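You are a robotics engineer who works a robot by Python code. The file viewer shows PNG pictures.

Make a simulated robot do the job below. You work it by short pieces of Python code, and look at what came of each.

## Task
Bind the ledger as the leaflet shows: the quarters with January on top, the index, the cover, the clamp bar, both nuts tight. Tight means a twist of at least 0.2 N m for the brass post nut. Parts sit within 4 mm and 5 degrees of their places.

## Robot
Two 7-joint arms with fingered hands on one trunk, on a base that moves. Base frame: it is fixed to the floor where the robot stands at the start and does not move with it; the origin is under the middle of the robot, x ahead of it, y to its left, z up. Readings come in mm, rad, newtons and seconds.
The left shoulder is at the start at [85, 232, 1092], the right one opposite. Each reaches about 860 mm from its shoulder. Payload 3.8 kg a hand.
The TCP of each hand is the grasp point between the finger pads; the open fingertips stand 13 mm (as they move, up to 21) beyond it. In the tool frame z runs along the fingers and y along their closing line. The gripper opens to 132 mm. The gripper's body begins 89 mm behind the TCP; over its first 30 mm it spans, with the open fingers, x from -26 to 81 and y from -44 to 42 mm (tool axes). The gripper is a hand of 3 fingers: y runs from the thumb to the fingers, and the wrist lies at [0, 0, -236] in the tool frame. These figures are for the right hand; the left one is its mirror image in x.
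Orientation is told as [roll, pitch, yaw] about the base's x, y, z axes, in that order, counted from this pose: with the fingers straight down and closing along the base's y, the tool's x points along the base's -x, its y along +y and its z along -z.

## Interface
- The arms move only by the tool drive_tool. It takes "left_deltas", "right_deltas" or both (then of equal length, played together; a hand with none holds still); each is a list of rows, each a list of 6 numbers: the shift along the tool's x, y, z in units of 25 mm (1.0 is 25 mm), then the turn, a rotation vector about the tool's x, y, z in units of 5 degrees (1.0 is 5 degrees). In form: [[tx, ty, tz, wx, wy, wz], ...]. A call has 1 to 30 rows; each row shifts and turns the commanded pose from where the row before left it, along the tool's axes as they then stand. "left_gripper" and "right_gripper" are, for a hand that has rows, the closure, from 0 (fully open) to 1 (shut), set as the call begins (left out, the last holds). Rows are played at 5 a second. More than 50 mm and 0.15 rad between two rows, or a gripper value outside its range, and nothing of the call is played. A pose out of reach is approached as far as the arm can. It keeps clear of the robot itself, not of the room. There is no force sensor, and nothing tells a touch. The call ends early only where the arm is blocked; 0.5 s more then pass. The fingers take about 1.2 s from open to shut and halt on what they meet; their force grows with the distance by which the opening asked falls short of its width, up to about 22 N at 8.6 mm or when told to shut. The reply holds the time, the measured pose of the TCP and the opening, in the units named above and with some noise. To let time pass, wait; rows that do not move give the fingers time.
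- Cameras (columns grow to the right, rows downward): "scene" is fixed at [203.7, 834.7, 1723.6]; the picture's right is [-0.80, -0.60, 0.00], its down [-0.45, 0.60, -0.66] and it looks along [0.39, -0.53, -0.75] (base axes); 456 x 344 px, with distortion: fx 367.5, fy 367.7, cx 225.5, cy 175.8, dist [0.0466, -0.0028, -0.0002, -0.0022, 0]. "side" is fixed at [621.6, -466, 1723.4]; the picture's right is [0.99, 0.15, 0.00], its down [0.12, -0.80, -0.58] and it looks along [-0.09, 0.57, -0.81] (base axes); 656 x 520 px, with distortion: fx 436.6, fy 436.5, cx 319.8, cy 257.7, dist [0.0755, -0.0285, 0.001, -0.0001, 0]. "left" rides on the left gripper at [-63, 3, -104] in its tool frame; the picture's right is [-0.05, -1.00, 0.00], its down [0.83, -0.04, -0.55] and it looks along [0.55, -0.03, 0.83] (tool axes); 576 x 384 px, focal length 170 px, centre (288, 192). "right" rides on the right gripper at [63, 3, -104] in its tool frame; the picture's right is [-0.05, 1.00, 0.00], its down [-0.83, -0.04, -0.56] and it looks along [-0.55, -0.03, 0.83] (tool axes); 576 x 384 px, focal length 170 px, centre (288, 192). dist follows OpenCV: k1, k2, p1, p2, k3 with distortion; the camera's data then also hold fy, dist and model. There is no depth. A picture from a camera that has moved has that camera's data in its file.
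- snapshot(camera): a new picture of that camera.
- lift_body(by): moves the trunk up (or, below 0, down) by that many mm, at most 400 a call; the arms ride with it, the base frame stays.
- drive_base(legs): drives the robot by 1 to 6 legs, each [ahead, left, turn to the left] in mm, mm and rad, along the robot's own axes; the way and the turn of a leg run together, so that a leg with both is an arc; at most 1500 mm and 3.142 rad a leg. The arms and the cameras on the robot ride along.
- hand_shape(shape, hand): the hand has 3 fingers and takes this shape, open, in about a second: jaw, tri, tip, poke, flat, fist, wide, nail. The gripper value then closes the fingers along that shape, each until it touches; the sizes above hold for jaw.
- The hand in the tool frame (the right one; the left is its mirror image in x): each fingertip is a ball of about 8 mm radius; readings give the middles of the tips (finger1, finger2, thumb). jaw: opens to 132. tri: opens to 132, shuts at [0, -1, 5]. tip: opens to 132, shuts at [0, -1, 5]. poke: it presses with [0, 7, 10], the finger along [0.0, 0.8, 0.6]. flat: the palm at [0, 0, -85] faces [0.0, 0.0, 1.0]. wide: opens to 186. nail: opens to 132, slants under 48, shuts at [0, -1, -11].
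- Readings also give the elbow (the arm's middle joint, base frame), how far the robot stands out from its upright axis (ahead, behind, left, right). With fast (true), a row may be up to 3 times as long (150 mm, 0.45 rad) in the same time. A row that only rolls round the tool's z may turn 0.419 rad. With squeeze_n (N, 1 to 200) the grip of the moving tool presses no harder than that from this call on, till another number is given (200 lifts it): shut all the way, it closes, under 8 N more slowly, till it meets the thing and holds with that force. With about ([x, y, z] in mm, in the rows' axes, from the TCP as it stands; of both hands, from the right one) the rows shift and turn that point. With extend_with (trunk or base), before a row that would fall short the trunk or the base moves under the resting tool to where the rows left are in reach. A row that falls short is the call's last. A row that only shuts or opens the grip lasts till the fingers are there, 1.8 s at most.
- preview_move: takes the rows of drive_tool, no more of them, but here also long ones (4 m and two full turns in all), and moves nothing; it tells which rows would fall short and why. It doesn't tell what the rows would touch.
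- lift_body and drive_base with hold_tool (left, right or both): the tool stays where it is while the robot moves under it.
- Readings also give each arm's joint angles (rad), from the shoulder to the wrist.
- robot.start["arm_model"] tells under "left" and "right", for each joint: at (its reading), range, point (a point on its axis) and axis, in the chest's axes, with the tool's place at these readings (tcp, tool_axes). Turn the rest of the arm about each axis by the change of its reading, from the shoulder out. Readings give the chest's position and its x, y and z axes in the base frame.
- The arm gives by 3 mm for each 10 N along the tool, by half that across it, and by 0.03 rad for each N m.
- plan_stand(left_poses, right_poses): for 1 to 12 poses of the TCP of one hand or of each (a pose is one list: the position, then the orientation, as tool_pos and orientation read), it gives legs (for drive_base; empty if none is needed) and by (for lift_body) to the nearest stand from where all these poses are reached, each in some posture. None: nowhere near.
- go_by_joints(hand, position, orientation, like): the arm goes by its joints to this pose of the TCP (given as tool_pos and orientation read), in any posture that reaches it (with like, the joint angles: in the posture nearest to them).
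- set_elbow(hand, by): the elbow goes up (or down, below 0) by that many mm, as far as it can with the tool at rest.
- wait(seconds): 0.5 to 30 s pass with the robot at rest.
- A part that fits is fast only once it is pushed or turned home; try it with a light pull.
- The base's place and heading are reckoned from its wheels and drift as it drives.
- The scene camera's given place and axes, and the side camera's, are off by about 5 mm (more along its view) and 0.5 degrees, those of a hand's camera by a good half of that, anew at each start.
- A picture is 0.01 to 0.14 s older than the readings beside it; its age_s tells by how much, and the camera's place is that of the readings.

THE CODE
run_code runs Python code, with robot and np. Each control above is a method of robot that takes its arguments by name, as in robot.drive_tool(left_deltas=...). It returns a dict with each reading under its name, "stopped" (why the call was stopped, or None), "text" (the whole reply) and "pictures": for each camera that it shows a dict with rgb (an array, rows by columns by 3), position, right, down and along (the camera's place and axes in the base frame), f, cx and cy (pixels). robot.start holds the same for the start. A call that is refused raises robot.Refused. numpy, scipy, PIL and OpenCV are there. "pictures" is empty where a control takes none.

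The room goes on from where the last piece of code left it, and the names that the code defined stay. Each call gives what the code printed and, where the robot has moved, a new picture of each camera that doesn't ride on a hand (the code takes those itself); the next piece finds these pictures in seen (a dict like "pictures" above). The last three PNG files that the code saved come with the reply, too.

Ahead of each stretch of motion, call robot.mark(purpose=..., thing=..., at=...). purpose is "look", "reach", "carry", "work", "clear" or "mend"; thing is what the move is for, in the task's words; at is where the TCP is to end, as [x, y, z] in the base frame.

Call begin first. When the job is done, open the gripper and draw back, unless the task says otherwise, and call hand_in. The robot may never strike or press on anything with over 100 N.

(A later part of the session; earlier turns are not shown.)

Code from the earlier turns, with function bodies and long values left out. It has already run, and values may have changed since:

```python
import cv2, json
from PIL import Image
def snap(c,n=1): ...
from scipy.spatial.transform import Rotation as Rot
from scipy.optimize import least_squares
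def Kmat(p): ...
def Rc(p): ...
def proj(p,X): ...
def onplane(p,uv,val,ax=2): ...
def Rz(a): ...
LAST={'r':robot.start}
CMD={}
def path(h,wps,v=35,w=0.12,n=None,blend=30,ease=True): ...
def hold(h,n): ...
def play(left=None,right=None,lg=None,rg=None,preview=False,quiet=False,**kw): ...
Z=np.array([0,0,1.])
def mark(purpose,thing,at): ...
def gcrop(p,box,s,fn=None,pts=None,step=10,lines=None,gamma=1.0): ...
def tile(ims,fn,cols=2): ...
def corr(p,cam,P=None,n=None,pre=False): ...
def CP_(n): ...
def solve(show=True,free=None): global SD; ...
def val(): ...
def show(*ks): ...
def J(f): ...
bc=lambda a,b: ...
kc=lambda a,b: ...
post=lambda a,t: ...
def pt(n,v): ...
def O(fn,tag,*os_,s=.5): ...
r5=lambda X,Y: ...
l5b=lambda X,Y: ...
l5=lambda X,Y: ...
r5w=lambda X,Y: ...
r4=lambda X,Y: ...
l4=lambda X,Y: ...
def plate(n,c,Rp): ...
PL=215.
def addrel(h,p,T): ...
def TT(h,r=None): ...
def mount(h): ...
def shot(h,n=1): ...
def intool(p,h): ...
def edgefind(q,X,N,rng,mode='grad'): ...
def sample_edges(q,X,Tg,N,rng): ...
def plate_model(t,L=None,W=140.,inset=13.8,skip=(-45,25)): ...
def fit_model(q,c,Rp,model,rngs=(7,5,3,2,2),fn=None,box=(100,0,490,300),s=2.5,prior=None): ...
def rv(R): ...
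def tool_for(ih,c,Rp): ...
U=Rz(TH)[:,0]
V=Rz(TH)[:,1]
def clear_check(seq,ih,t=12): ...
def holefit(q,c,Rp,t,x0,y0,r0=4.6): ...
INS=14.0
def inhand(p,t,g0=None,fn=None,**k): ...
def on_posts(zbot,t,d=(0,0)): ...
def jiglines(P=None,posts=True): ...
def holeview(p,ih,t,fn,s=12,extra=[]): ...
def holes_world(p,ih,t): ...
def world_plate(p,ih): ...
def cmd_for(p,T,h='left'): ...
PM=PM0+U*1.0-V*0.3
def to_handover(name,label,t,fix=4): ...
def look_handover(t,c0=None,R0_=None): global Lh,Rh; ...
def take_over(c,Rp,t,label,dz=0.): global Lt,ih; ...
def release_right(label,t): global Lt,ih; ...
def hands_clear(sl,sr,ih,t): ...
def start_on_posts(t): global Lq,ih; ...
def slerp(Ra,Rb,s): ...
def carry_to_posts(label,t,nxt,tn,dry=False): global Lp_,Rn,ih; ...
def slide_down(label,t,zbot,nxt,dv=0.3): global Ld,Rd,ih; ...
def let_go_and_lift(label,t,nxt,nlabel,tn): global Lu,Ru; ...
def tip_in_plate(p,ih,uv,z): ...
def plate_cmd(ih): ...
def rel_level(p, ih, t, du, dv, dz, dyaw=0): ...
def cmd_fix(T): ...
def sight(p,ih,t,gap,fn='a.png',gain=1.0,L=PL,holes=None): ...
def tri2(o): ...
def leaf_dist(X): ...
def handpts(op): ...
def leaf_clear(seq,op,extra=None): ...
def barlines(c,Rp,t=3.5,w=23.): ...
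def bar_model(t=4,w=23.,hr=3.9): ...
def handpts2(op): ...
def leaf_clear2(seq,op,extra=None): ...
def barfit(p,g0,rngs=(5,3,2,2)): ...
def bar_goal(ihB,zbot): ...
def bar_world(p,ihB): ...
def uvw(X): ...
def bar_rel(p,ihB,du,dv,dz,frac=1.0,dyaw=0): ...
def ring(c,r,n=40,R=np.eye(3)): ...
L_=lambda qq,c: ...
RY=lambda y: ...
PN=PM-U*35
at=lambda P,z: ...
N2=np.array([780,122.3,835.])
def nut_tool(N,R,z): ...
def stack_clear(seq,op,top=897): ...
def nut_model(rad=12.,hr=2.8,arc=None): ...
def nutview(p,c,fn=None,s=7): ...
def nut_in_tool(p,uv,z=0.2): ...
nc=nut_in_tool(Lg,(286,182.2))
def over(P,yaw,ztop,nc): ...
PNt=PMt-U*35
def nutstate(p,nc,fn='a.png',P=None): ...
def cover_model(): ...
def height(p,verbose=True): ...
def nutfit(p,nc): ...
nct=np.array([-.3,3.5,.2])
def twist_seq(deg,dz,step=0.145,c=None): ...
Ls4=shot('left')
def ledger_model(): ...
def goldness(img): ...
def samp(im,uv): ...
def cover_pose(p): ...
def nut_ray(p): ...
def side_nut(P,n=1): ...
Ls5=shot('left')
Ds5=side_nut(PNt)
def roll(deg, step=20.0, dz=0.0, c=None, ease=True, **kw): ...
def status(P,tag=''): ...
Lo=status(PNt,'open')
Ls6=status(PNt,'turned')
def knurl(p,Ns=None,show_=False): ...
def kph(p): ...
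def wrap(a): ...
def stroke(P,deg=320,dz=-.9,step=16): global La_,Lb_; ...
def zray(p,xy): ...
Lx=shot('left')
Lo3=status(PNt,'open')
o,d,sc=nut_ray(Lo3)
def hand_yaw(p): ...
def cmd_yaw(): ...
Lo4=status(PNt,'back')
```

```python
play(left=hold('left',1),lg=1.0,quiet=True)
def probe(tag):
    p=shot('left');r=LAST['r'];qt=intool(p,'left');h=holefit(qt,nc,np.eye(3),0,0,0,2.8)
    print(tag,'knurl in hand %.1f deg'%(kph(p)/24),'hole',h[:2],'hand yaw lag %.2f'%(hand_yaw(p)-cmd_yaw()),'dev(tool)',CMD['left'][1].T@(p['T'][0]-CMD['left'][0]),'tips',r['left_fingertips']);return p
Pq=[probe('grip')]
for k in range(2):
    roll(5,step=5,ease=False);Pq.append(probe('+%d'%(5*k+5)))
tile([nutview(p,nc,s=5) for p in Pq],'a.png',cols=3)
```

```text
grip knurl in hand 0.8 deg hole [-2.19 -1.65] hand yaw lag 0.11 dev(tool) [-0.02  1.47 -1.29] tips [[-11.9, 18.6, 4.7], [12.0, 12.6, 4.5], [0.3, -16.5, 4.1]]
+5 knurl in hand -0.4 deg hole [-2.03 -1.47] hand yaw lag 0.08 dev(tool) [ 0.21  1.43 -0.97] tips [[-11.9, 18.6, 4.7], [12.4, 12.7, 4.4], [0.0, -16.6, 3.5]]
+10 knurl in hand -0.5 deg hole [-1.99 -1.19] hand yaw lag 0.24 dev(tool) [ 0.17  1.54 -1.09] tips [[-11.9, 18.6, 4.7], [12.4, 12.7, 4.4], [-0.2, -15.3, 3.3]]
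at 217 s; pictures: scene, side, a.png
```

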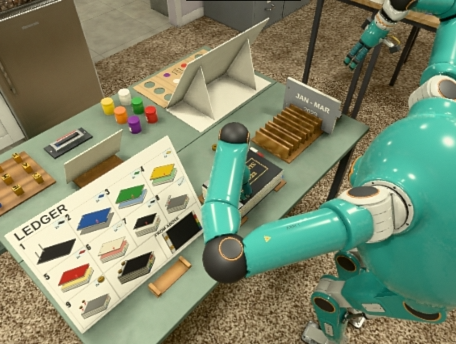

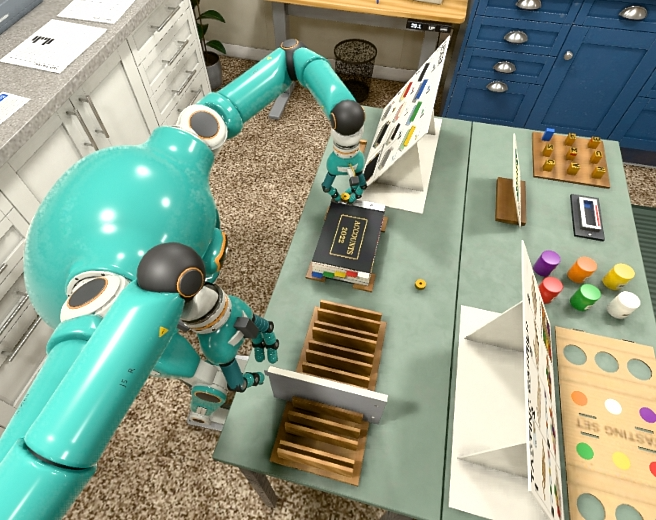

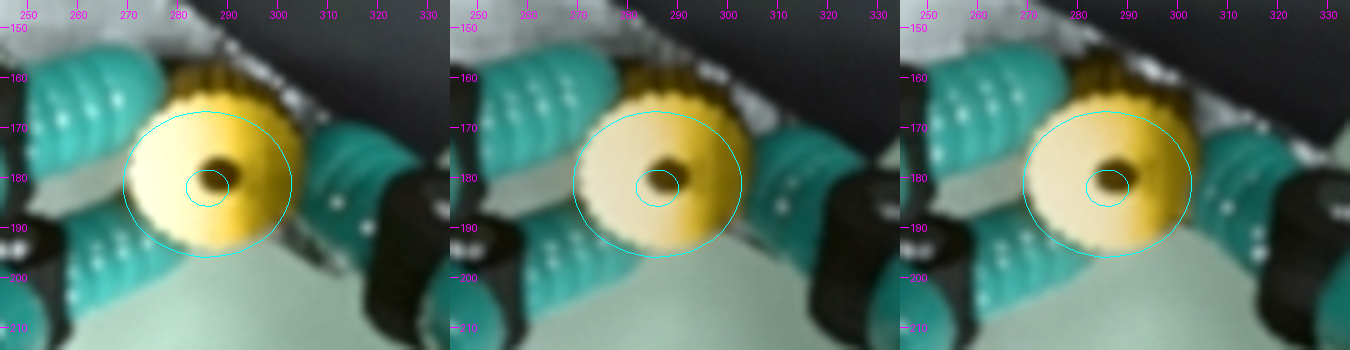

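```python
for nm,p in [('Lo3',Lo3),('Lo4',Lo4),('grip',Pq[0]),('+5',Pq[1]),('+10',Pq[2])]:
    c_,yw,sc=cover_pose(p);o,d,sc=nut_ray(p);hm=c_+Rz(yw)@(V*(PL/2-INS)-U*35)
    print(nm,'cover near hole',hm-at(PN,881.5),np.degrees(yw).round(2),'nut on cover',(o+d*(17-o[2])/d[2])[:2],'tool',p['T'][0]+p['T'][1]@nct)
tile([gcrop(p,(150,60,420,260),2.4,step=50,gamma=.8) for p in (Lo4,Pq[0])],'a.png')
```

```text
Lo3 cover near hole [ 1.58  3.74 -0.45] -0.13 nut on cover [-35.38   0.35] tool [571.3  317.57 904.81]
Lo4 cover near hole [-0.58  3.35  0.44] -0.12 nut on cover [-35.74   0.26] tool [571.69 317.67 905.54]
grip cover near hole [-0.36  0.79 -0.88] -0.16 nut on cover [-35.64   0.28] tool [571.44 317.82 904.31]
+5 cover near hole [-0.45  1.03 -1.11] -0.08 nut on cover [-35.66   0.38] tool [571.37 317.91 904.  ]
+10 cover near hole [-0.01  1.08 -0.56] -0.17 nut on cover [-35.68   0.2 ] tool [571.55 317.8  904.1 ]
at 217 s; pictures: a.png
```

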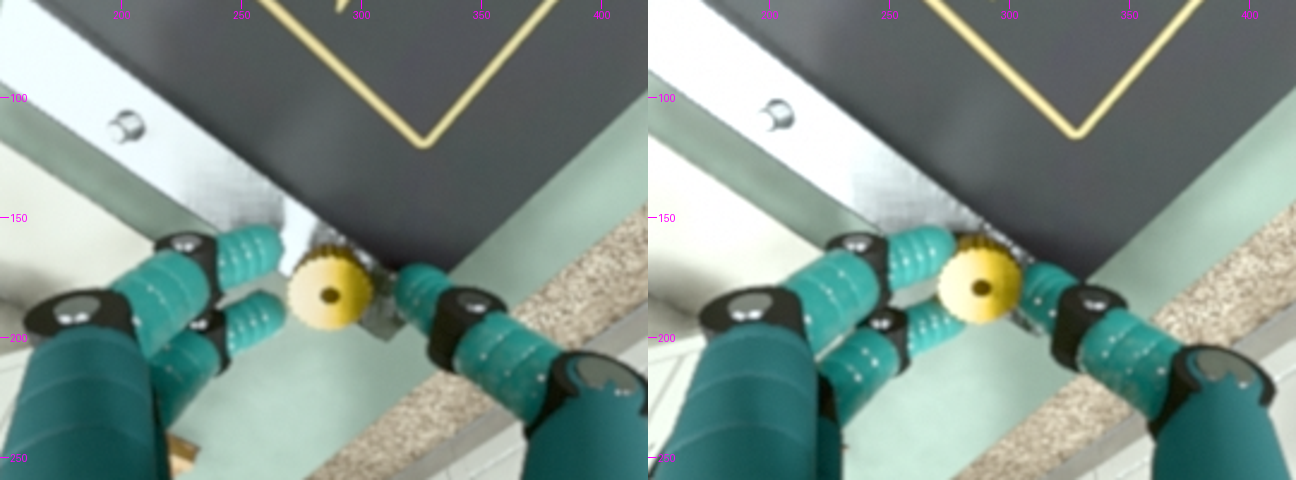

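```python
def hole(p):
    try: return holefit(intool(p,'left'),nc,np.eye(3),0,0,0,2.8)[:2]
    except Exception: return np.array([9.,9.])
def recentre(dx,dy,dz=0):
    p,R=CMD['left'];return (p+R@[dx,dy,0]+Z*dz,R)
def run_down(total,seg=80,pitch=1.0,sq=8):
    global Lk
    play(left=hold('left',1),lg=1.0,squeeze_n=sq,quiet=True)
    Lk=shot('left');k0=kph(Lk);print('grip: hole',hole(Lk),LAST['r']['left_fingertips'])
    n=int(np.ceil(total/seg-1e-6))
    for i in range(n):
        roll(total/n,step=20,dz=-pitch*total/n/360,ease=False)
        Lk=shot('left');k=kph(Lk);s=wrap(k-k0)/24;k0=k;h=hole(Lk);f=np.array(LAST['r']['left_fingertips'])
        print('  seg',i,'slip %.1f'%s,'hole',h,'tips y',f[:,1],'q7 %.2f'%LAST['r']['left_joint angles'][6],'dev',Lk['T'][0]-CMD['left'][0])
        if abs(s)>3 or abs(f[0,1]-f[1,1])>9: return False
    return True
play(left=hold('left',1),lg=1-32/186,quiet=True)
play(left=[recentre(-1.1,-.5,0)],quiet=True)
roll(-260,step=23.5)
Lo5=shot('left');print('open hole',hole(Lo5),LAST['r']['left_joint angles'])
ok=run_down(320);print(ok,zray(Lk,(-35.5,.5)));side_nut(PNt)
tile([nutview(Lo5,nc),nutview(Lk,nc)],'a.png')
```

```text
open hole [1.61 0.13] [1.621, 1.539, -0.955, 2.183, -1.4, 1.604, 2.805]
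grip: hole [ 1.29 -0.4 ] [[-11.4, 18.4, 5.0], [12.0, 18.1, 5.5], [-0.1, -15.7, 3.9]]
  seg 0 slip 3.6 hole [ 1.83 -1.36] tips y [ 16.9  17.1 -17.4] q7 1.41 dev [1.47 0.69 1.6 ]
False 17.208762423845016
side camera: nut top z 901.1, u off -0.9
at 225 s; pictures: scene, side, a.png
```

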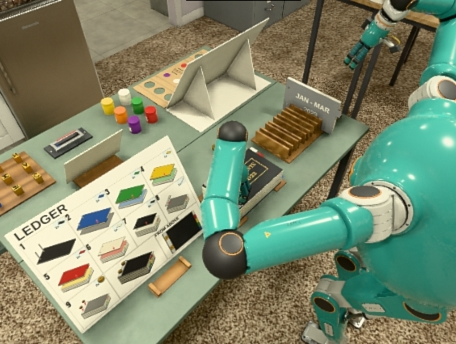

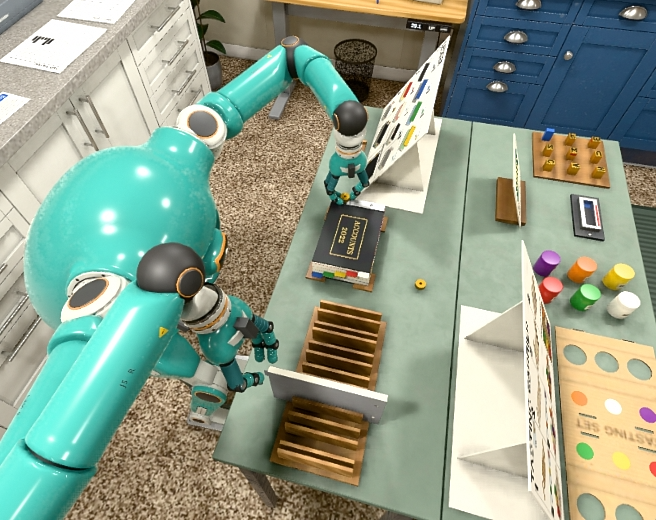

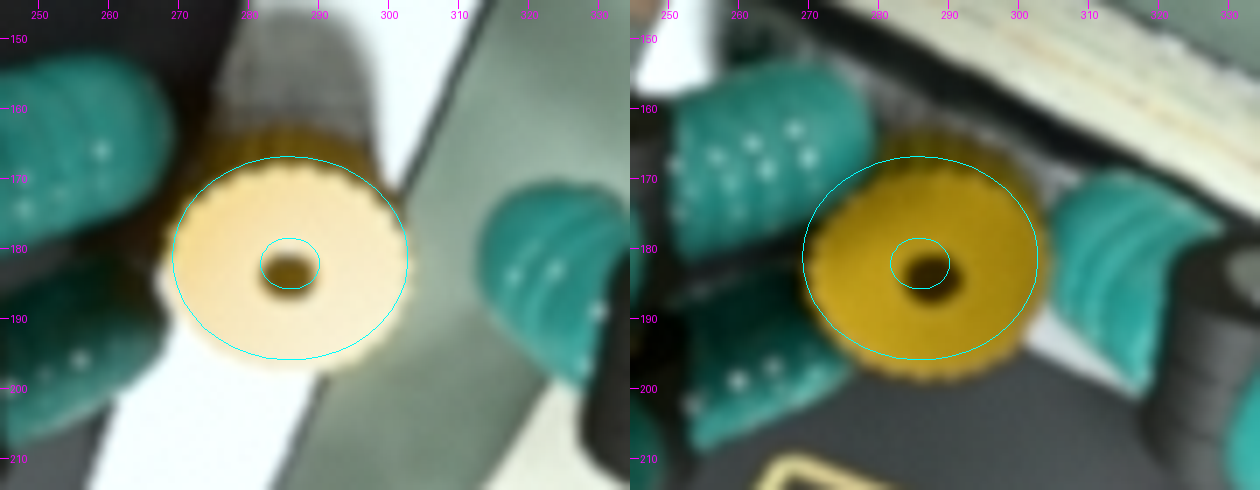

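```python
def segs(lst,pitch=1.0):
    global Lk
    k0=kph(Lk)
    for i,a in enumerate(lst):
        roll(a,step=20,dz=-pitch*a/360,ease=False)
        Lk=shot('left');k=kph(Lk);s=wrap(k-k0)/24;k0=k;h=hole(Lk);f=np.array(LAST['r']['left_fingertips'])
        print('  seg',a,'slip %.1f'%s,'amp %.1f'%abs(knurl(Lk,[24])[24]),'hole',h,'tips y',f[:,1],'q7 %.2f'%LAST['r']['left_joint angles'][6],'dev',Lk['T'][0]-CMD['left'][0])
        if abs(s)>4.5 or abs(f[0,1]-f[1,1])>8: return False
    return True
ok=segs([82.5,82.5,82.5]);print(ok,zray(Lk,(-35.5,.5)));side_nut(PNt)
nutview(Lk,nc,'a.png');
```

```text
seg 82.5 slip -6.6 amp 2.4 hole [ 0.35 -1.09] tips y [ 17.8  17.1 -17.4] q7 -0.01 dev [ 0.72 -0.34  1.47]
False 16.5689671126799
side camera: nut top z 912.0, u off -1.4
at 226 s; pictures: scene, side, a.png
```

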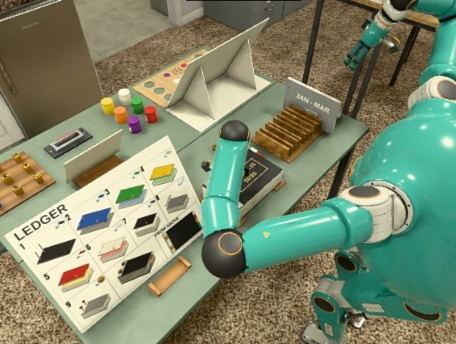

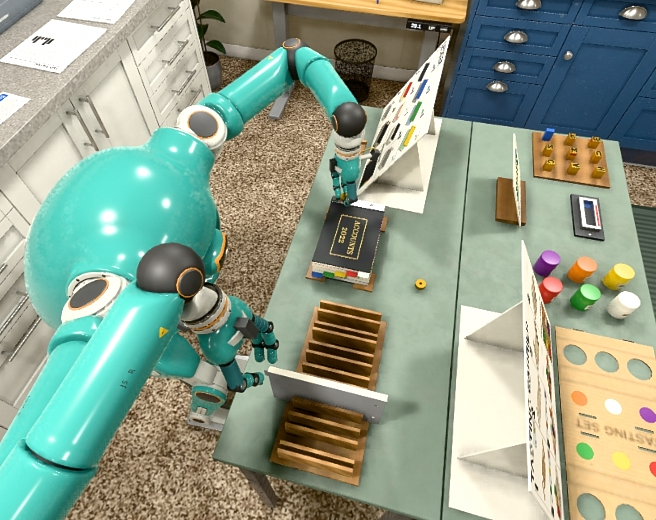

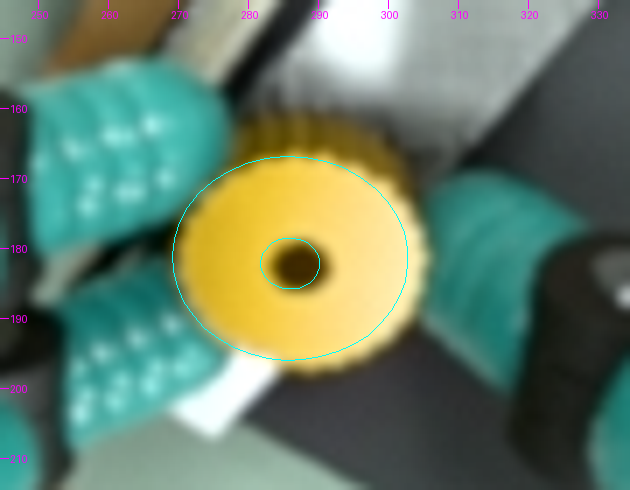

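```python
ok=segs([7.5]);print(ok)
```

```text
seg 7.5 slip 1.1 amp 1.9 hole [ 0.59 -0.91] tips y [ 17.8  17.1 -16.2] q7 -0.14 dev [ 1.13 -0.6   1.  ]
True
at 227 s; pictures: scene, side
```

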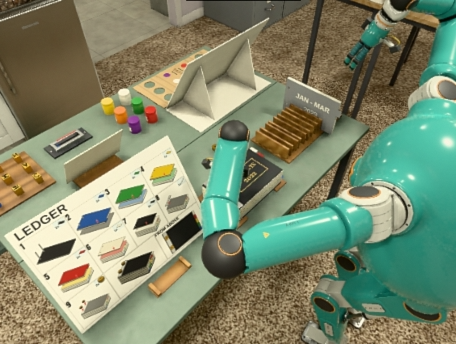

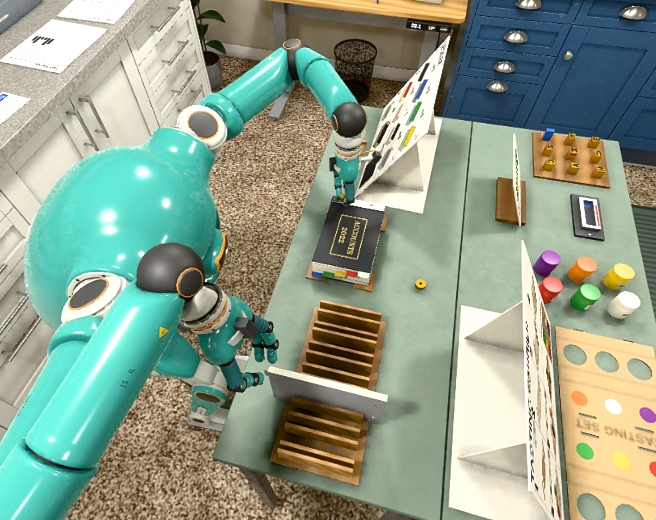

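```python
def segs(lst,pitch=1.0):
    global Lk
    k0=kph(Lk);h0=hole(Lk)
    for i,a in enumerate(lst):
        roll(a,step=20,dz=-pitch*a/360,ease=False)
        Lk=shot('left');k=kph(Lk);h=hole(Lk);s=wrap(k-k0-24*3.9*(h[0]-h0[0]))/24;k0=k;h0=h;f=np.array(LAST['r']['left_fingertips'])
        print('  seg',a,'slip %.1f'%s,'amp %.1f'%abs(knurl(Lk,[24])[24]),'hole',h,'tips y',f[:,1],'q7 %.2f'%LAST['r']['left_joint angles'][6],'dev',Lk['T'][0]-CMD['left'][0])
        if abs(s)>4.2 or abs(f[0,1]-f[1,1])>7: return False
    return True
ok=segs([82.5,67.5]);print(ok,zray(Lk,(-35.5,.5)));side_nut(PNt)
nutview(Lk,nc,'a.png');
```

```text
seg 82.5 slip -6.2 amp 1.9 hole [-1.11 -0.  ] tips y [ 17.8  13.  -13.9] q7 -1.58 dev [0.28 0.07 1.79]
False 16.550174746841577
side camera: nut top z 902.2, u off 0.2
at 229 s; pictures: scene, side, a.png
```

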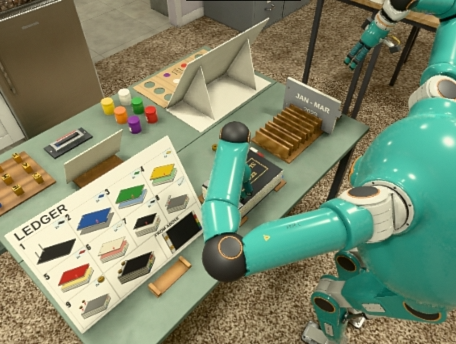

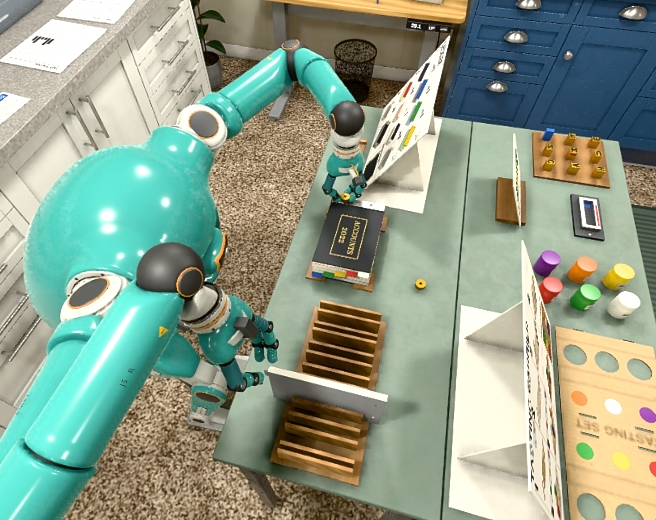

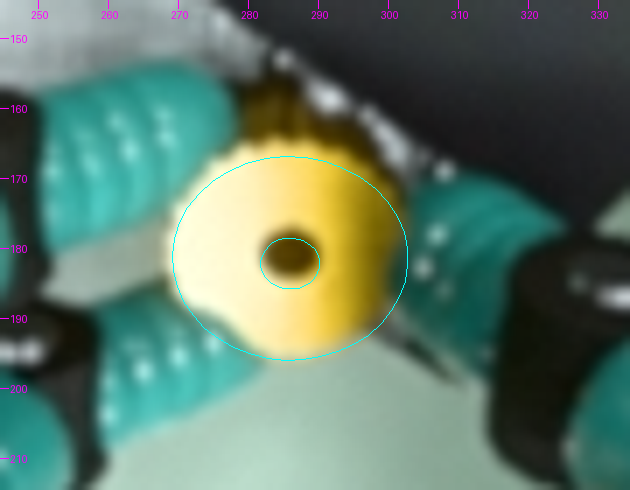

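```python
print(LAST['r']['left_fingertips'],hand_yaw(Lk)-cmd_yaw(),kph(Lk)/24)
ok=segs([6]);print(ok,LAST['r']['left_fingertips'],hand_yaw(Lk)-cmd_yaw(),kph(Lk)/24)
nutview(Lk,nc,'a.png');
```

```text
[[-12.2, 17.8, 4.7], [12.0, 13.0, 3.9], [-0.5, -13.9, 2.6]] -0.047107355078395585 -5.568528776937817
  seg 6 slip 3.3 amp 1.7 hole [-0.57 -0.09] tips y [ 17.2  12.6 -13.8] q7 -1.68 dev [0.83 0.45 1.77]
True [[-11.9, 17.2, 5.1], [12.6, 12.6, 5.1], [-0.1, -13.8, 3.0]] 0.1926332548801355 -0.1849799520743397
at 229 s; pictures: scene, side, a.png
```

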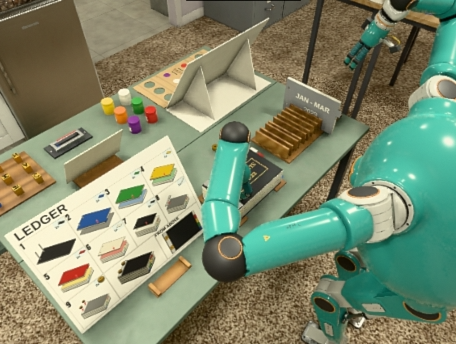

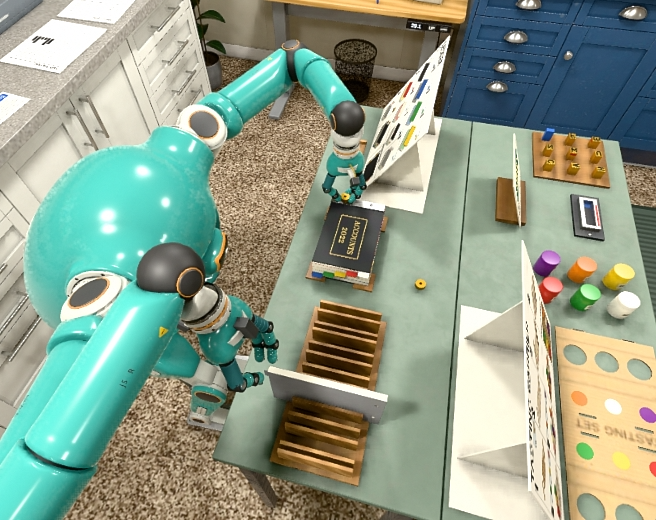

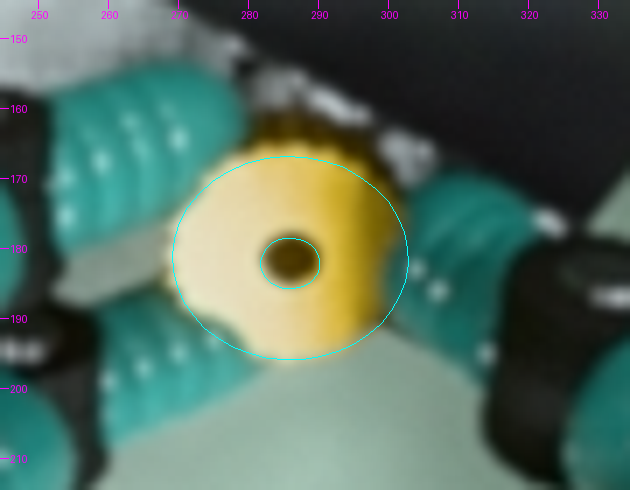

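```python
play(left=hold('left',1),lg=1-30/186,squeeze_n=200,quiet=True)
Lo6=shot('left');h=hole(Lo6);print('open hole',h,'knurl',kph(Lo6)/24,'yaw',hand_yaw(Lo6)-cmd_yaw(),'z',zray(Lo6,(-35.5,.5)),Lo6['T'][0][2])
play(left=[recentre(h[0]-1.1,h[1]+.2,0)],quiet=True)
play(left=hold('left',1),lg=1.0,quiet=True)
Pq=[probe('grip')]
for k in range(3):
    roll(5,step=5,ease=False);Pq.append(probe('+%d'%(5*k+5)))
tile([nutview(p,nc,s=4) for p in Pq],'a.png',cols=4)
```

```text
open hole [-0.32  0.04] knurl 0.06361308929984537 yaw 0.17876751853408734 z 16.514542877254513 904.2975943865262
grip knurl in hand 0.5 deg hole [ 1.5  -0.41] hand yaw lag 0.31 dev(tool) [-0.39  0.89 -1.56] tips [[-12.1, 15.9, 4.8], [12.3, 16.4, 5.6], [-0.9, -15.3, 3.2]]
+5 knurl in hand 4.3 deg hole [ 0.91 -0.53] hand yaw lag 0.54 dev(tool) [-0.42  1.53 -1.79] tips [[-12.1, 15.9, 4.8], [11.9, 16.5, 4.7], [-0.9, -15.3, 3.2]]
+10 knurl in hand -5.1 deg hole [ 0.5  -0.35] hand yaw lag 0.12 dev(tool) [ 0.26  0.31 -1.13] tips [[-12.1, 15.9, 4.8], [11.5, 14.1, 4.0], [0.3, -12.9, 2.4]]
+15 knurl in hand -2.4 deg hole [1.02 0.16] hand yaw lag 0.28 dev(tool) [ 0.85  0.53 -0.77] tips [[-12.2, 13.9, 5.1], [12.5, 11.6, 3.5], [0.2, -11.1, 2.1]]
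at 234 s; pictures: scene, side, a.png
```

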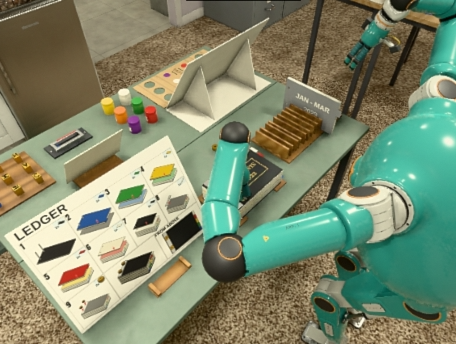

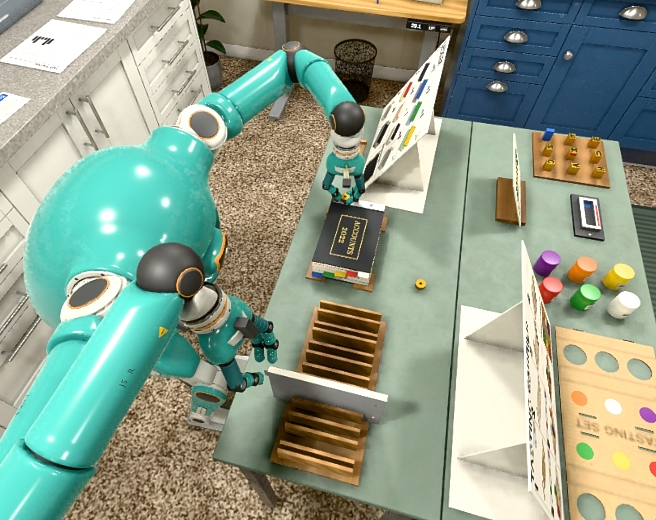

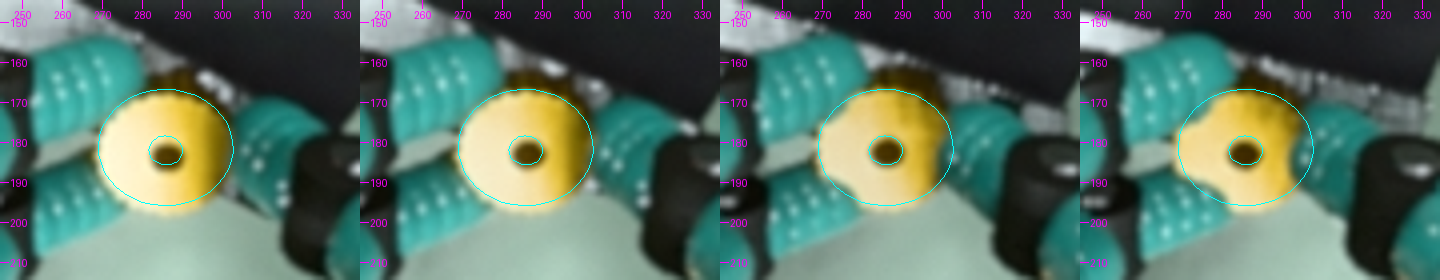

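```python
def floor_mask(p):
    q=corr(p,'left');im=np.asarray(p['rgb'],np.float32);g=im.mean(2)
    tex=cv2.blur(np.abs(g-cv2.GaussianBlur(g,(0,0),2)),(11,11));sm=cv2.blur(im,(9,9))
    brown=(sm[...,0]>sm[...,2]+8)&(sm[...,0]>sm[...,1]-2)&(tex>2.5)
    vv,uu=np.mgrid[:384,:576];d=np.stack([(uu-q['cx'])/q['f'],(vv-q['cy'])/q['f'],0*uu+1],-1)@Rc(q).T
    X=q['position']+d*((821-q['position'][2])/d[...,2])[...,None]
    off=((X-PM)@U<-160)&(d[...,2]<-.25)
    return cv2.erode((brown&off).astype(np.uint8),np.ones((7,7),np.uint8))
def rel_rot(p0,p1,Rexp=None,texp=None):
    # true turn of the camera from p0 to p1, from floor points; the shift is taken from the readings
    q0=corr(p0,'left');q1=corr(p1,'left');m=floor_mask(p0)
    g0=np.asarray(p0['rgb'],np.float32).mean(2);g1=np.asarray(p1['rgb'],np.float32).mean(2)
    hp=lambda g:np.clip(128+3*(g-cv2.GaussianBlur(g,(0,0),4)),0,255).astype(np.uint8)
    pts=cv2.goodFeaturesToTrack(hp(g0),500,.03,5,mask=m)[:,0]
    X=np.array([onplane(q0,uv,0) for uv in pts])
    K=Kmat(q0);A=np.float32([[0,0],[575,0],[575,383],[0,383]])
    H,_=cv2.findHomography(pts,proj(q1,X).astype(np.float32))
    g1w=cv2.warpPerspective(g1,H,(576,384),flags=cv2.INTER_CUBIC|cv2.WARP_INVERSE_MAP)
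    p2,stt,er=cv2.calcOpticalFlowPyrLK(hp(g0),hp(g1w),pts[:,None].copy(),None,winSize=(13,13),maxLevel=1)
    uv=cv2.perspectiveTransform(p2,H)[:,0];ok=stt[:,0]>0
    def res(x):
        R=Rot.from_rotvec(x/100).as_matrix()@Rc(q1);q=dict(q1);q.update(right=R[:,0],down=R[:,1],along=R[:,2]);return (proj(q,X[ok])-uv[ok]).ravel()
    s=least_squares(res,np.zeros(3),loss='cauchy',f_scale=.15);R1_=Rot.from_rotvec(s.x/100).as_matrix()@Rc(q1)
    return rv(R1_@Rc(q0).T),ok.sum(),np.median(abs(s.fun))
np.set_printoptions(precision=3)
for k in (1,2,3): print(5*k,rel_rot(Pq[0],Pq[k]))
print('open->grip',rel_rot(Lo6,Pq[0]));print('push->pull',rel_rot(Ls4,Ls5),'pull->open',rel_rot(Ls5,Lo));print('Lx->Lo3',rel_rot(Lx,Lo3));print('free 320+',rel_rot(Lo,Ls6))
np.set_printoptions(precision=2)
m=floor_mask(Pq[0]);im=Pq[3]['rgb'].copy();im[m>0,0]=255;gcrop(dict(rgb=im),(0,0,576,384),1.6,'a.png',step=100);
```

```text
5 (array([ 0.026, -0.12 , -4.661]), np.int64(126), np.float64(0.0781122664683096))
10 (array([  0.049,  -0.123, -10.205]), np.int64(126), np.float64(0.09859071269482911))
15 (array([  0.215,  -0.043, -15.03 ]), np.int64(126), np.float64(0.2053309119583986))
open->grip (array([-0.002,  0.032,  0.026]), np.int64(124), np.float64(0.039557985478950286))
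push->pull (array([-0.006, -0.016, -0.256]), np.int64(500), np.float64(0.028410532434008928)) pull->open (array([-0.01 ,  0.117, -0.024]), np.int64(500), np.float64(0.02636720934526693))
Lx->Lo3 (array([ 0.397, -0.264,  0.489]), np.int64(498), np.float64(0.03131263693927622))
free 320+ (array([ 0.039,  0.269, -0.2  ]), np.int64(500), np.float64(0.03960608650861985))
at 234 s; pictures: a.png
```

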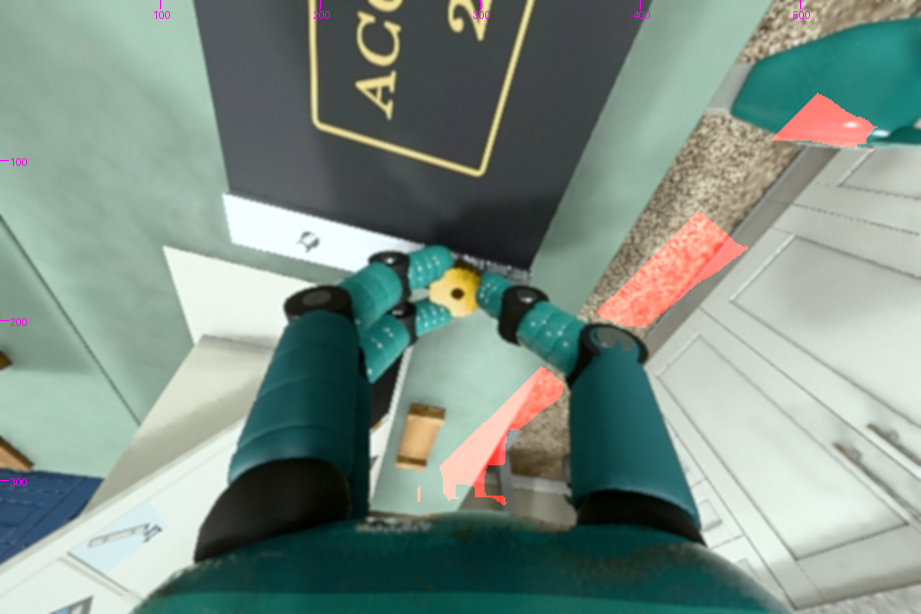

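```python
def nut_angle(p): return wrap(24*(kph(p)/24+cmd_yaw()))/24   # world angle of the knurl, mod 15 deg; falls as the nut turns clockwise... sign checked below
r=play(left=hold('left',1),lg=1-30/186,quiet=True)
Lo7=shot('left');print('spring-back on opening',rel_rot(Pq[3],Lo7)[0],'hole',hole(Lo7),'knurl in hand',kph(Lo7)/24,'(was 0.06 at 15 deg less)')
roll(-30,step=23.5,ease=False)
Lo8=shot('left');h=hole(Lo8);print('hole',h,'knurl',kph(Lo8)/24)
play(left=hold('left',1),lg=1.0,quiet=True)
Pq=[probe('grip')]
roll(30,step=23.5,ease=False);Pq.append(probe('+30'))
r=robot.wait(seconds=0.5);LAST['r']=r;Pq.append(probe('waited'))
r=play(left=hold('left',1),lg=1-30/186,quiet=True)
Pq.append(probe('open'))
print('to open:',rel_rot(Pq[1],Pq[3])[0],rel_rot(Pq[2],Pq[3])[0],'vs earlier open',rel_rot(Lo7,Pq[3])[0])
tile([nutview(p,nc,s=4) for p in Pq],'a.png',cols=4)
```

```text
spring-back on opening [-0.11  0.02 -0.19] hole [ 1.63 -0.34] knurl in hand -1.1999253448367933 (was 0.06 at 15 deg less)
hole [1.31 0.34] knurl -1.4093770023844396
grip knurl in hand -1.1 deg hole [ 0.71 -0.43] hand yaw lag -0.02 dev(tool) [-0.06  1.03 -0.73] tips [[-11.7, 17.3, 5.0], [12.6, 17.3, 5.0], [0.1, -14.6, 2.4]]
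+30 knurl in hand 6.6 deg hole [0.92 0.11] hand yaw lag 0.34 dev(tool) [ 1.1   0.38 -0.88] tips [[-12.3, 13.7, 4.7], [11.3, 12.4, 3.9], [0.2, -11.5, 1.8]]
waited knurl in hand 6.1 deg hole [0.91 0.02] hand yaw lag 0.27 dev(tool) [ 1.1   0.45 -0.9 ] tips [[-12.3, 13.7, 4.7], [11.3, 12.4, 3.9], [0.2, -11.5, 1.8]]
open knurl in hand -7.4 deg hole [ 0.47 -0.41] hand yaw lag 0.10 dev(tool) [ 0.01  0.97 -1.51] tips [[-11.8, 23.4, 4.7], [12.9, 23.5, 4.8], [-0.2, -23.2, 3.9]]
to open: [ 0.    0.   -0.15] [ 0.01 -0.03 -0.19] vs earlier open [ 0.01 -0.12 -0.02]
at 242 s; pictures: scene, side, a.png
```

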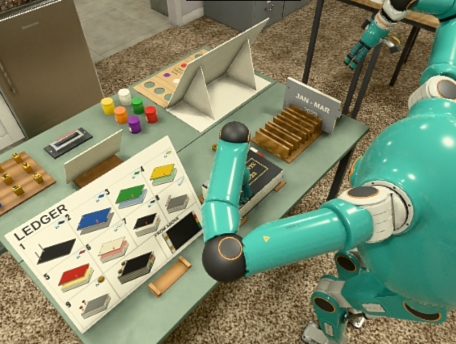

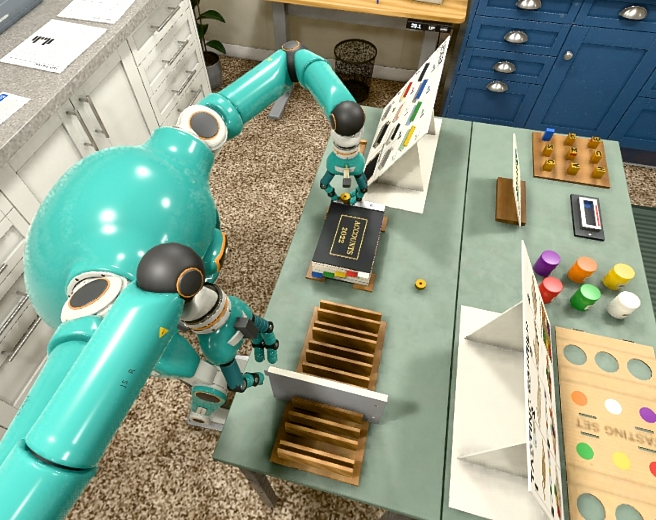

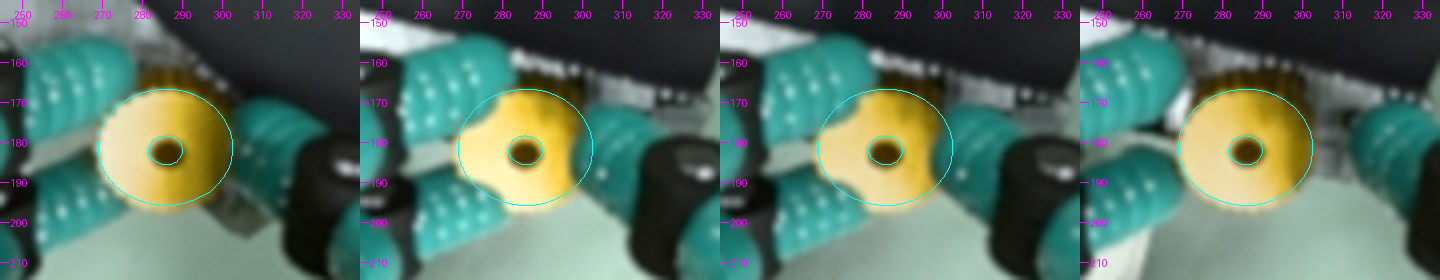

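```python
np.set_printoptions(precision=2)
def torque_test(deg=7):
    global Pt
    L0_=shot('left')
    play(left=hold('left',1),lg=1.0,quiet=True)
    Pt=[probe('grip')]
    roll(deg,step=deg/2+.01,ease=False);Pt.append(probe('+%g'%deg))
    play(left=hold('left',1),lg=1-30/186,quiet=True);Pt.append(probe('open'))
    a=rel_rot(Pt[0],Pt[1]);b=rel_rot(Pt[1],Pt[2]);c=rel_rot(L0_,Pt[2])
    print('turned under load',a[0],'spring-back',b[0],'n',b[1],'open to open',c[0])
    print('torque from spring-back %.2f N m'%(-np.radians(b[0][2])/.03),'nut advanced %.1f deg'%(wrap(24*deg-(kph(Pt[2])-kph(L0_)))/24))
    tile([nutview(p,nc,s=4) for p in Pt],'a.png',cols=3)
torque_test(7)
```

```text
grip knurl in hand -7.2 deg hole [ 0.5  -1.03] hand yaw lag 0.10 dev(tool) [ 0.79  2.6  -1.71] tips [[-12.0, 19.0, 6.3], [11.4, 17.7, 6.4], [0.2, -18.2, 3.6]]
+7 knurl in hand -1.9 deg hole [ 1.31 -1.04] hand yaw lag -0.08 dev(tool) [ 0.67  1.28 -0.96] tips [[-11.8, 15.6, 5.0], [12.5, 12.9, 4.9], [1.1, -12.8, 2.0]]
open knurl in hand -0.7 deg hole [ 1.18 -0.84] hand yaw lag -0.12 dev(tool) [ 0.24  0.43 -1.46] tips [[-12.2, 24.0, 5.2], [11.4, 22.2, 5.0], [-0.4, -24.2, 4.1]]
turned under load [-0.03 -0.08 -6.95] spring-back [ 0.06  0.09 -0.05] n 194 open to open [-0.06 -0.06 -6.98]
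torque from spring-back 0.03 N m nut advanced 0.4 deg
at 245 s; pictures: scene, side, a.png
```

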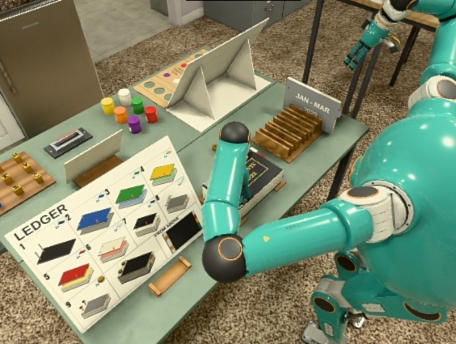

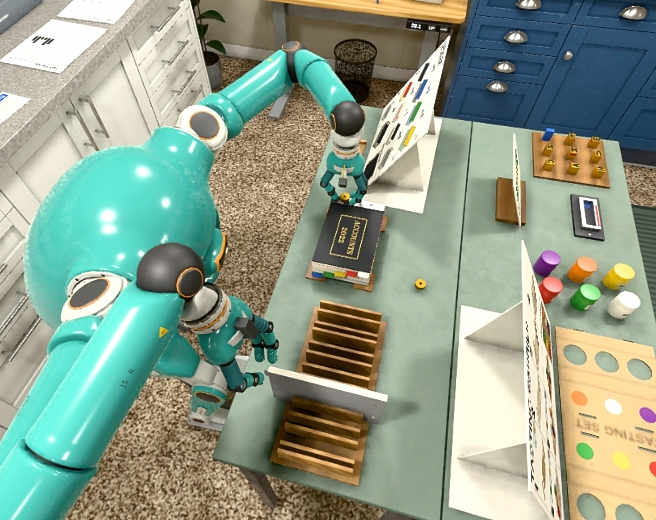

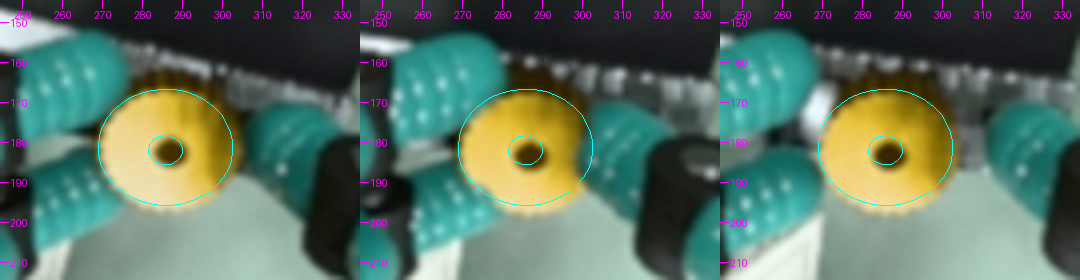

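```python
def grip_full(**kw):
    r=play(left=hold('left',1),lg=1.0,quiet=True,**kw)
    r=robot.wait(seconds=0.6);LAST['r']=r
def torque_steps(steps):
    global Pt
    grip_full();Pt=[probe('grip')];tot=0
    for a in steps:
        roll(a,step=a+.01,ease=False);tot+=a;Pt.append(probe('+%g'%tot))
        w=rel_rot(Pt[0],Pt[-1]);lag=tot+w[0][2];print('   lag %.2f deg = %.2f N m'%(lag,np.radians(lag)/.03),w[0])
        f=np.array(LAST['r']['left_fingertips'])
        if f[:2,1].mean()-f[2,1]<28: print('slipped');break
torque_steps([3,2,2])
```

```text
grip knurl in hand -1.3 deg hole [ 1.94 -0.99] hand yaw lag -0.13 dev(tool) [-0.05  1.15 -1.35] tips [[-12.4, 16.2, 5.0], [11.8, 15.5, 5.2], [0.4, -14.8, 3.7]]
+3 knurl in hand 1.7 deg hole [ 1.45 -0.9 ] hand yaw lag 0.08 dev(tool) [ 0.88  1.27 -1.1 ] tips [[-12.4, 16.2, 5.0], [11.8, 15.5, 5.2], [0.4, -14.8, 3.7]]
   lag 0.27 deg = 0.16 N m [-0.08 -0.14 -2.73]
+5 knurl in hand 3.3 deg hole [ 1.26 -1.02] hand yaw lag 0.52 dev(tool) [ 0.37  1.78 -1.07] tips [[-12.4, 16.2, 5.0], [11.7, 15.9, 4.2], [0.4, -14.8, 3.7]]
   lag 0.57 deg = 0.33 N m [ 0.33  0.07 -4.43]
+7 knurl in hand 5.1 deg hole [ 0.98 -1.2 ] hand yaw lag 0.51 dev(tool) [ 0.95  1.51 -0.66] tips [[-12.4, 16.2, 5.0], [12.3, 15.2, 3.8], [0.4, -14.8, 3.7]]
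   lag 0.63 deg = 0.36 N m [ 0.28 -0.02 -6.37]
at 248 s; pictures: scene, side
```

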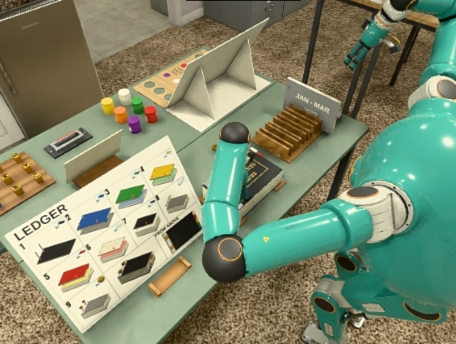

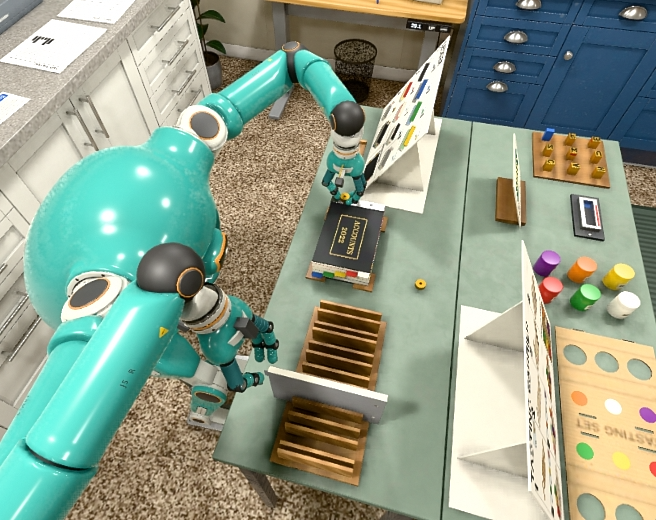

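```python
mark('clear','brass post nut',CMD['left'][0]+Z*30)
play(left=hold('left',1),lg=1-33/186,quiet=True);Po=probe('open');b=rel_rot(Pt[-1],Po);print('spring-back',b[0],'= %.2f N m'%(-np.radians(b[0][2])/.03))
p,R=CMD['left']
Hn=cmd_fix(nut_tool(N2,RY(10),866))
seq=path('left',[(p+Z*30,R,12),(at(PM,936)+U*20-V*70,RY(-75),40),(at(N2,925)-U*25+V*25,RY(-5),35),Hn],v=28,w=.145)
lc=leaf_clear2(seq,36);sc=stack_clear(seq,34,top=905);print(len(seq),lc,sc)
assert min(lc)>15 and min(sc[3:])>8
play(left=seq,preview=True)
mark('reach','brass post nut',at(N2,835))
r=play(left=seq);print(r['left_elbow'],r['left_fingertips'])
Ln=shot('left');q=corr(Ln,'left')
c_=proj(q,N2)[0];c1=proj(q,at(PNt,897))[0];print(c1)
tile([gcrop(q,(int(c_[0]-35),int(c_[1]-30),int(c_[0]+35),int(c_[1]+30)),9,lines=[proj(q,ring(N2,12)),proj(q,ring(N2,3))]),gcrop(q,(0,0,576,384),1.3,step=100,pts=[c1])],'a.png')
```

```text
open knurl in hand 5.6 deg hole [ 1.01 -1.03] hand yaw lag -0.07 dev(tool) [ 0.56  1.4  -0.88] tips [[-12.6, 26.5, 5.0], [11.7, 24.7, 4.7], [0.3, -26.0, 4.2]]
spring-back [ 0.02  0.14 -0.6 ] = 0.35 N m
17 [57, 64, 73, 84, 95, 103, 109, 113, 120, 127, 135, 145, 156, 171, 188, 197, 201] [-5, 14, 16, 22, 34, 37, 36, 36, 35, 37, 47, 60, 74, 81, 87, 90, 91]
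17 rows: every row is in reach
left fingertips at the last pose, as now bent (base frame): [[790.0, 147.0, 862.0], [766.0, 145.0, 862.0], [782.0, 96.0, 863.0]]
t 253.7 stopped None
left [778.8 121.6 867.1] dev [-0.1   0.89  1.4 ] [ 0.53 -0.19  0.16] open 34.1 q [ 1.93  0.62 -1.16  1.06 -1.66  1.67 -0.64]
right [ 498.6 -230.2 1091.3] dev [-1.4 -0.2  1.3] [-0.03  0.24  0.03] open 15.6 q [ 2.4   1.84 -1.06  2.37  2.06 -1.78 -0.33]
[562.2, 323.5, 1077.6] [[-11.7, 23.8, 5.2], [11.7, 24.7, 4.7], [-0.7, -25.5, 4.7]]
[ 98.83 328.51]
at 254 s; pictures: scene, side, a.png
```

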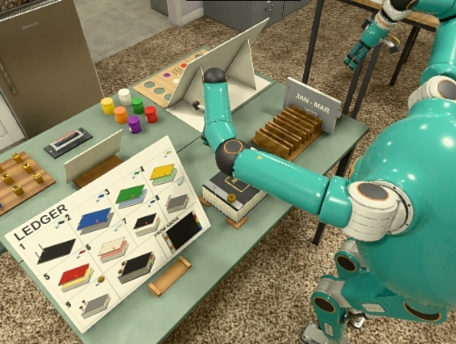

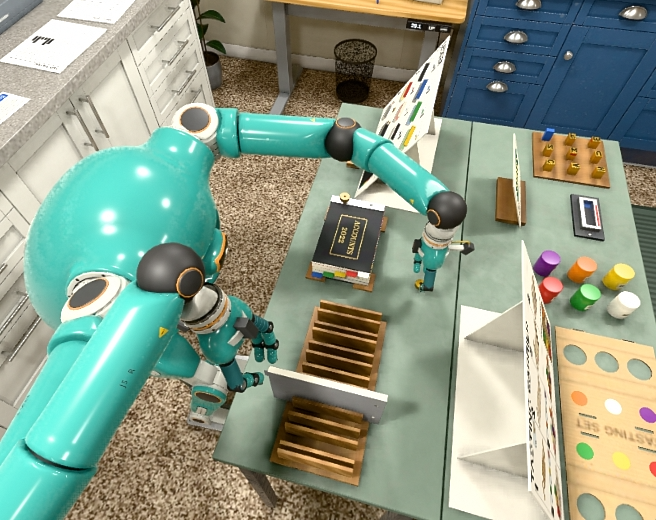

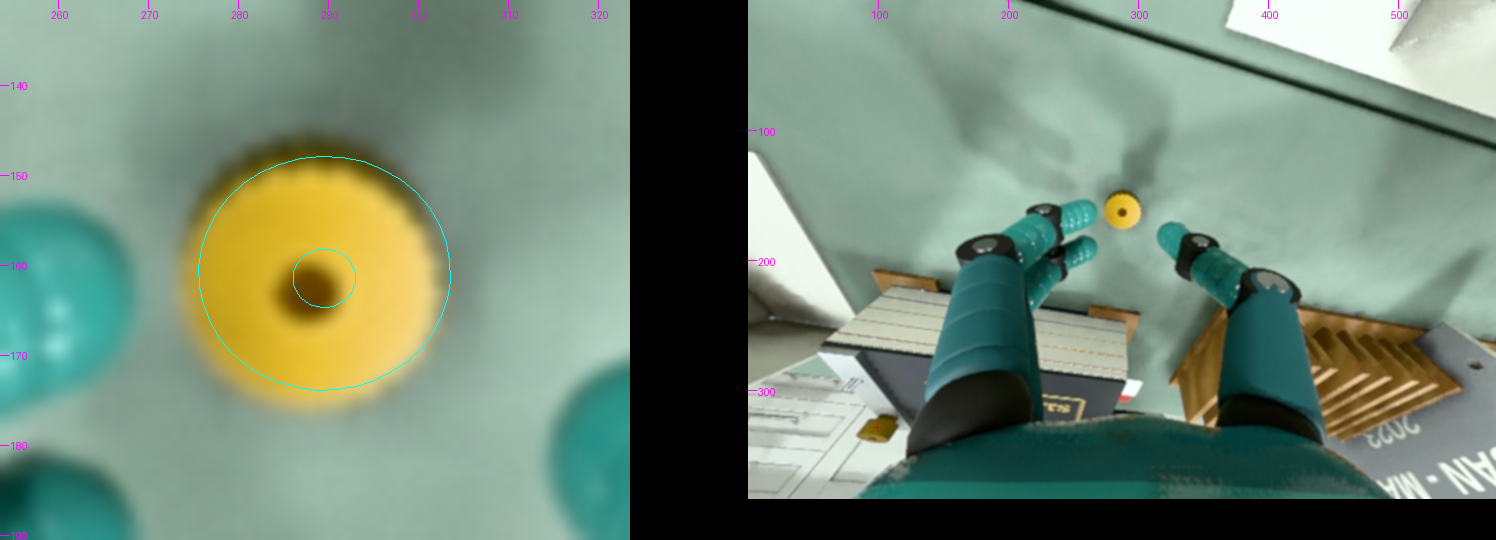

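```python
N2m=onplane(q,(287.7,163.2),835.5);print(N2m)
Rn_=RY(10);T=cmd_for(Ln,(at(N2m,835.4)-Rn_@[0.5,3.0,0],Rn_))
r=play(left=path('left',[T],v=9),quiet=True)
La=shot('left')
grip_full(squeeze_n=12);print(LAST['r']['left_fingertips'],LAST['r']['left_tool_pos'])
Lg=shot('left',3);q=corr(Lg,'left');print(hole(La),hole(Lg))
c1=proj(q,at(PNt,897))[0];print(c1)
tile([nutview(La,nc,s=5),nutview(Lg,nc,s=5)],'a.png')
Image.fromarray(gcrop(Lg,(40,270,140,384),9,gamma=.8)[::-1,::-1]).save('b.png')
```

```text
[778.41 123.69 835.5 ]
[[-12.4, 17.5, 5.0], [11.8, 14.9, 4.9], [0.4, -15.9, 3.2]] [780.3, 120.3, 835.4]
[-0.49 -0.92] [-0.39 -1.63]
[ 71.95 370.  ]
at 257 s; pictures: scene, side, a.png, b.png
```

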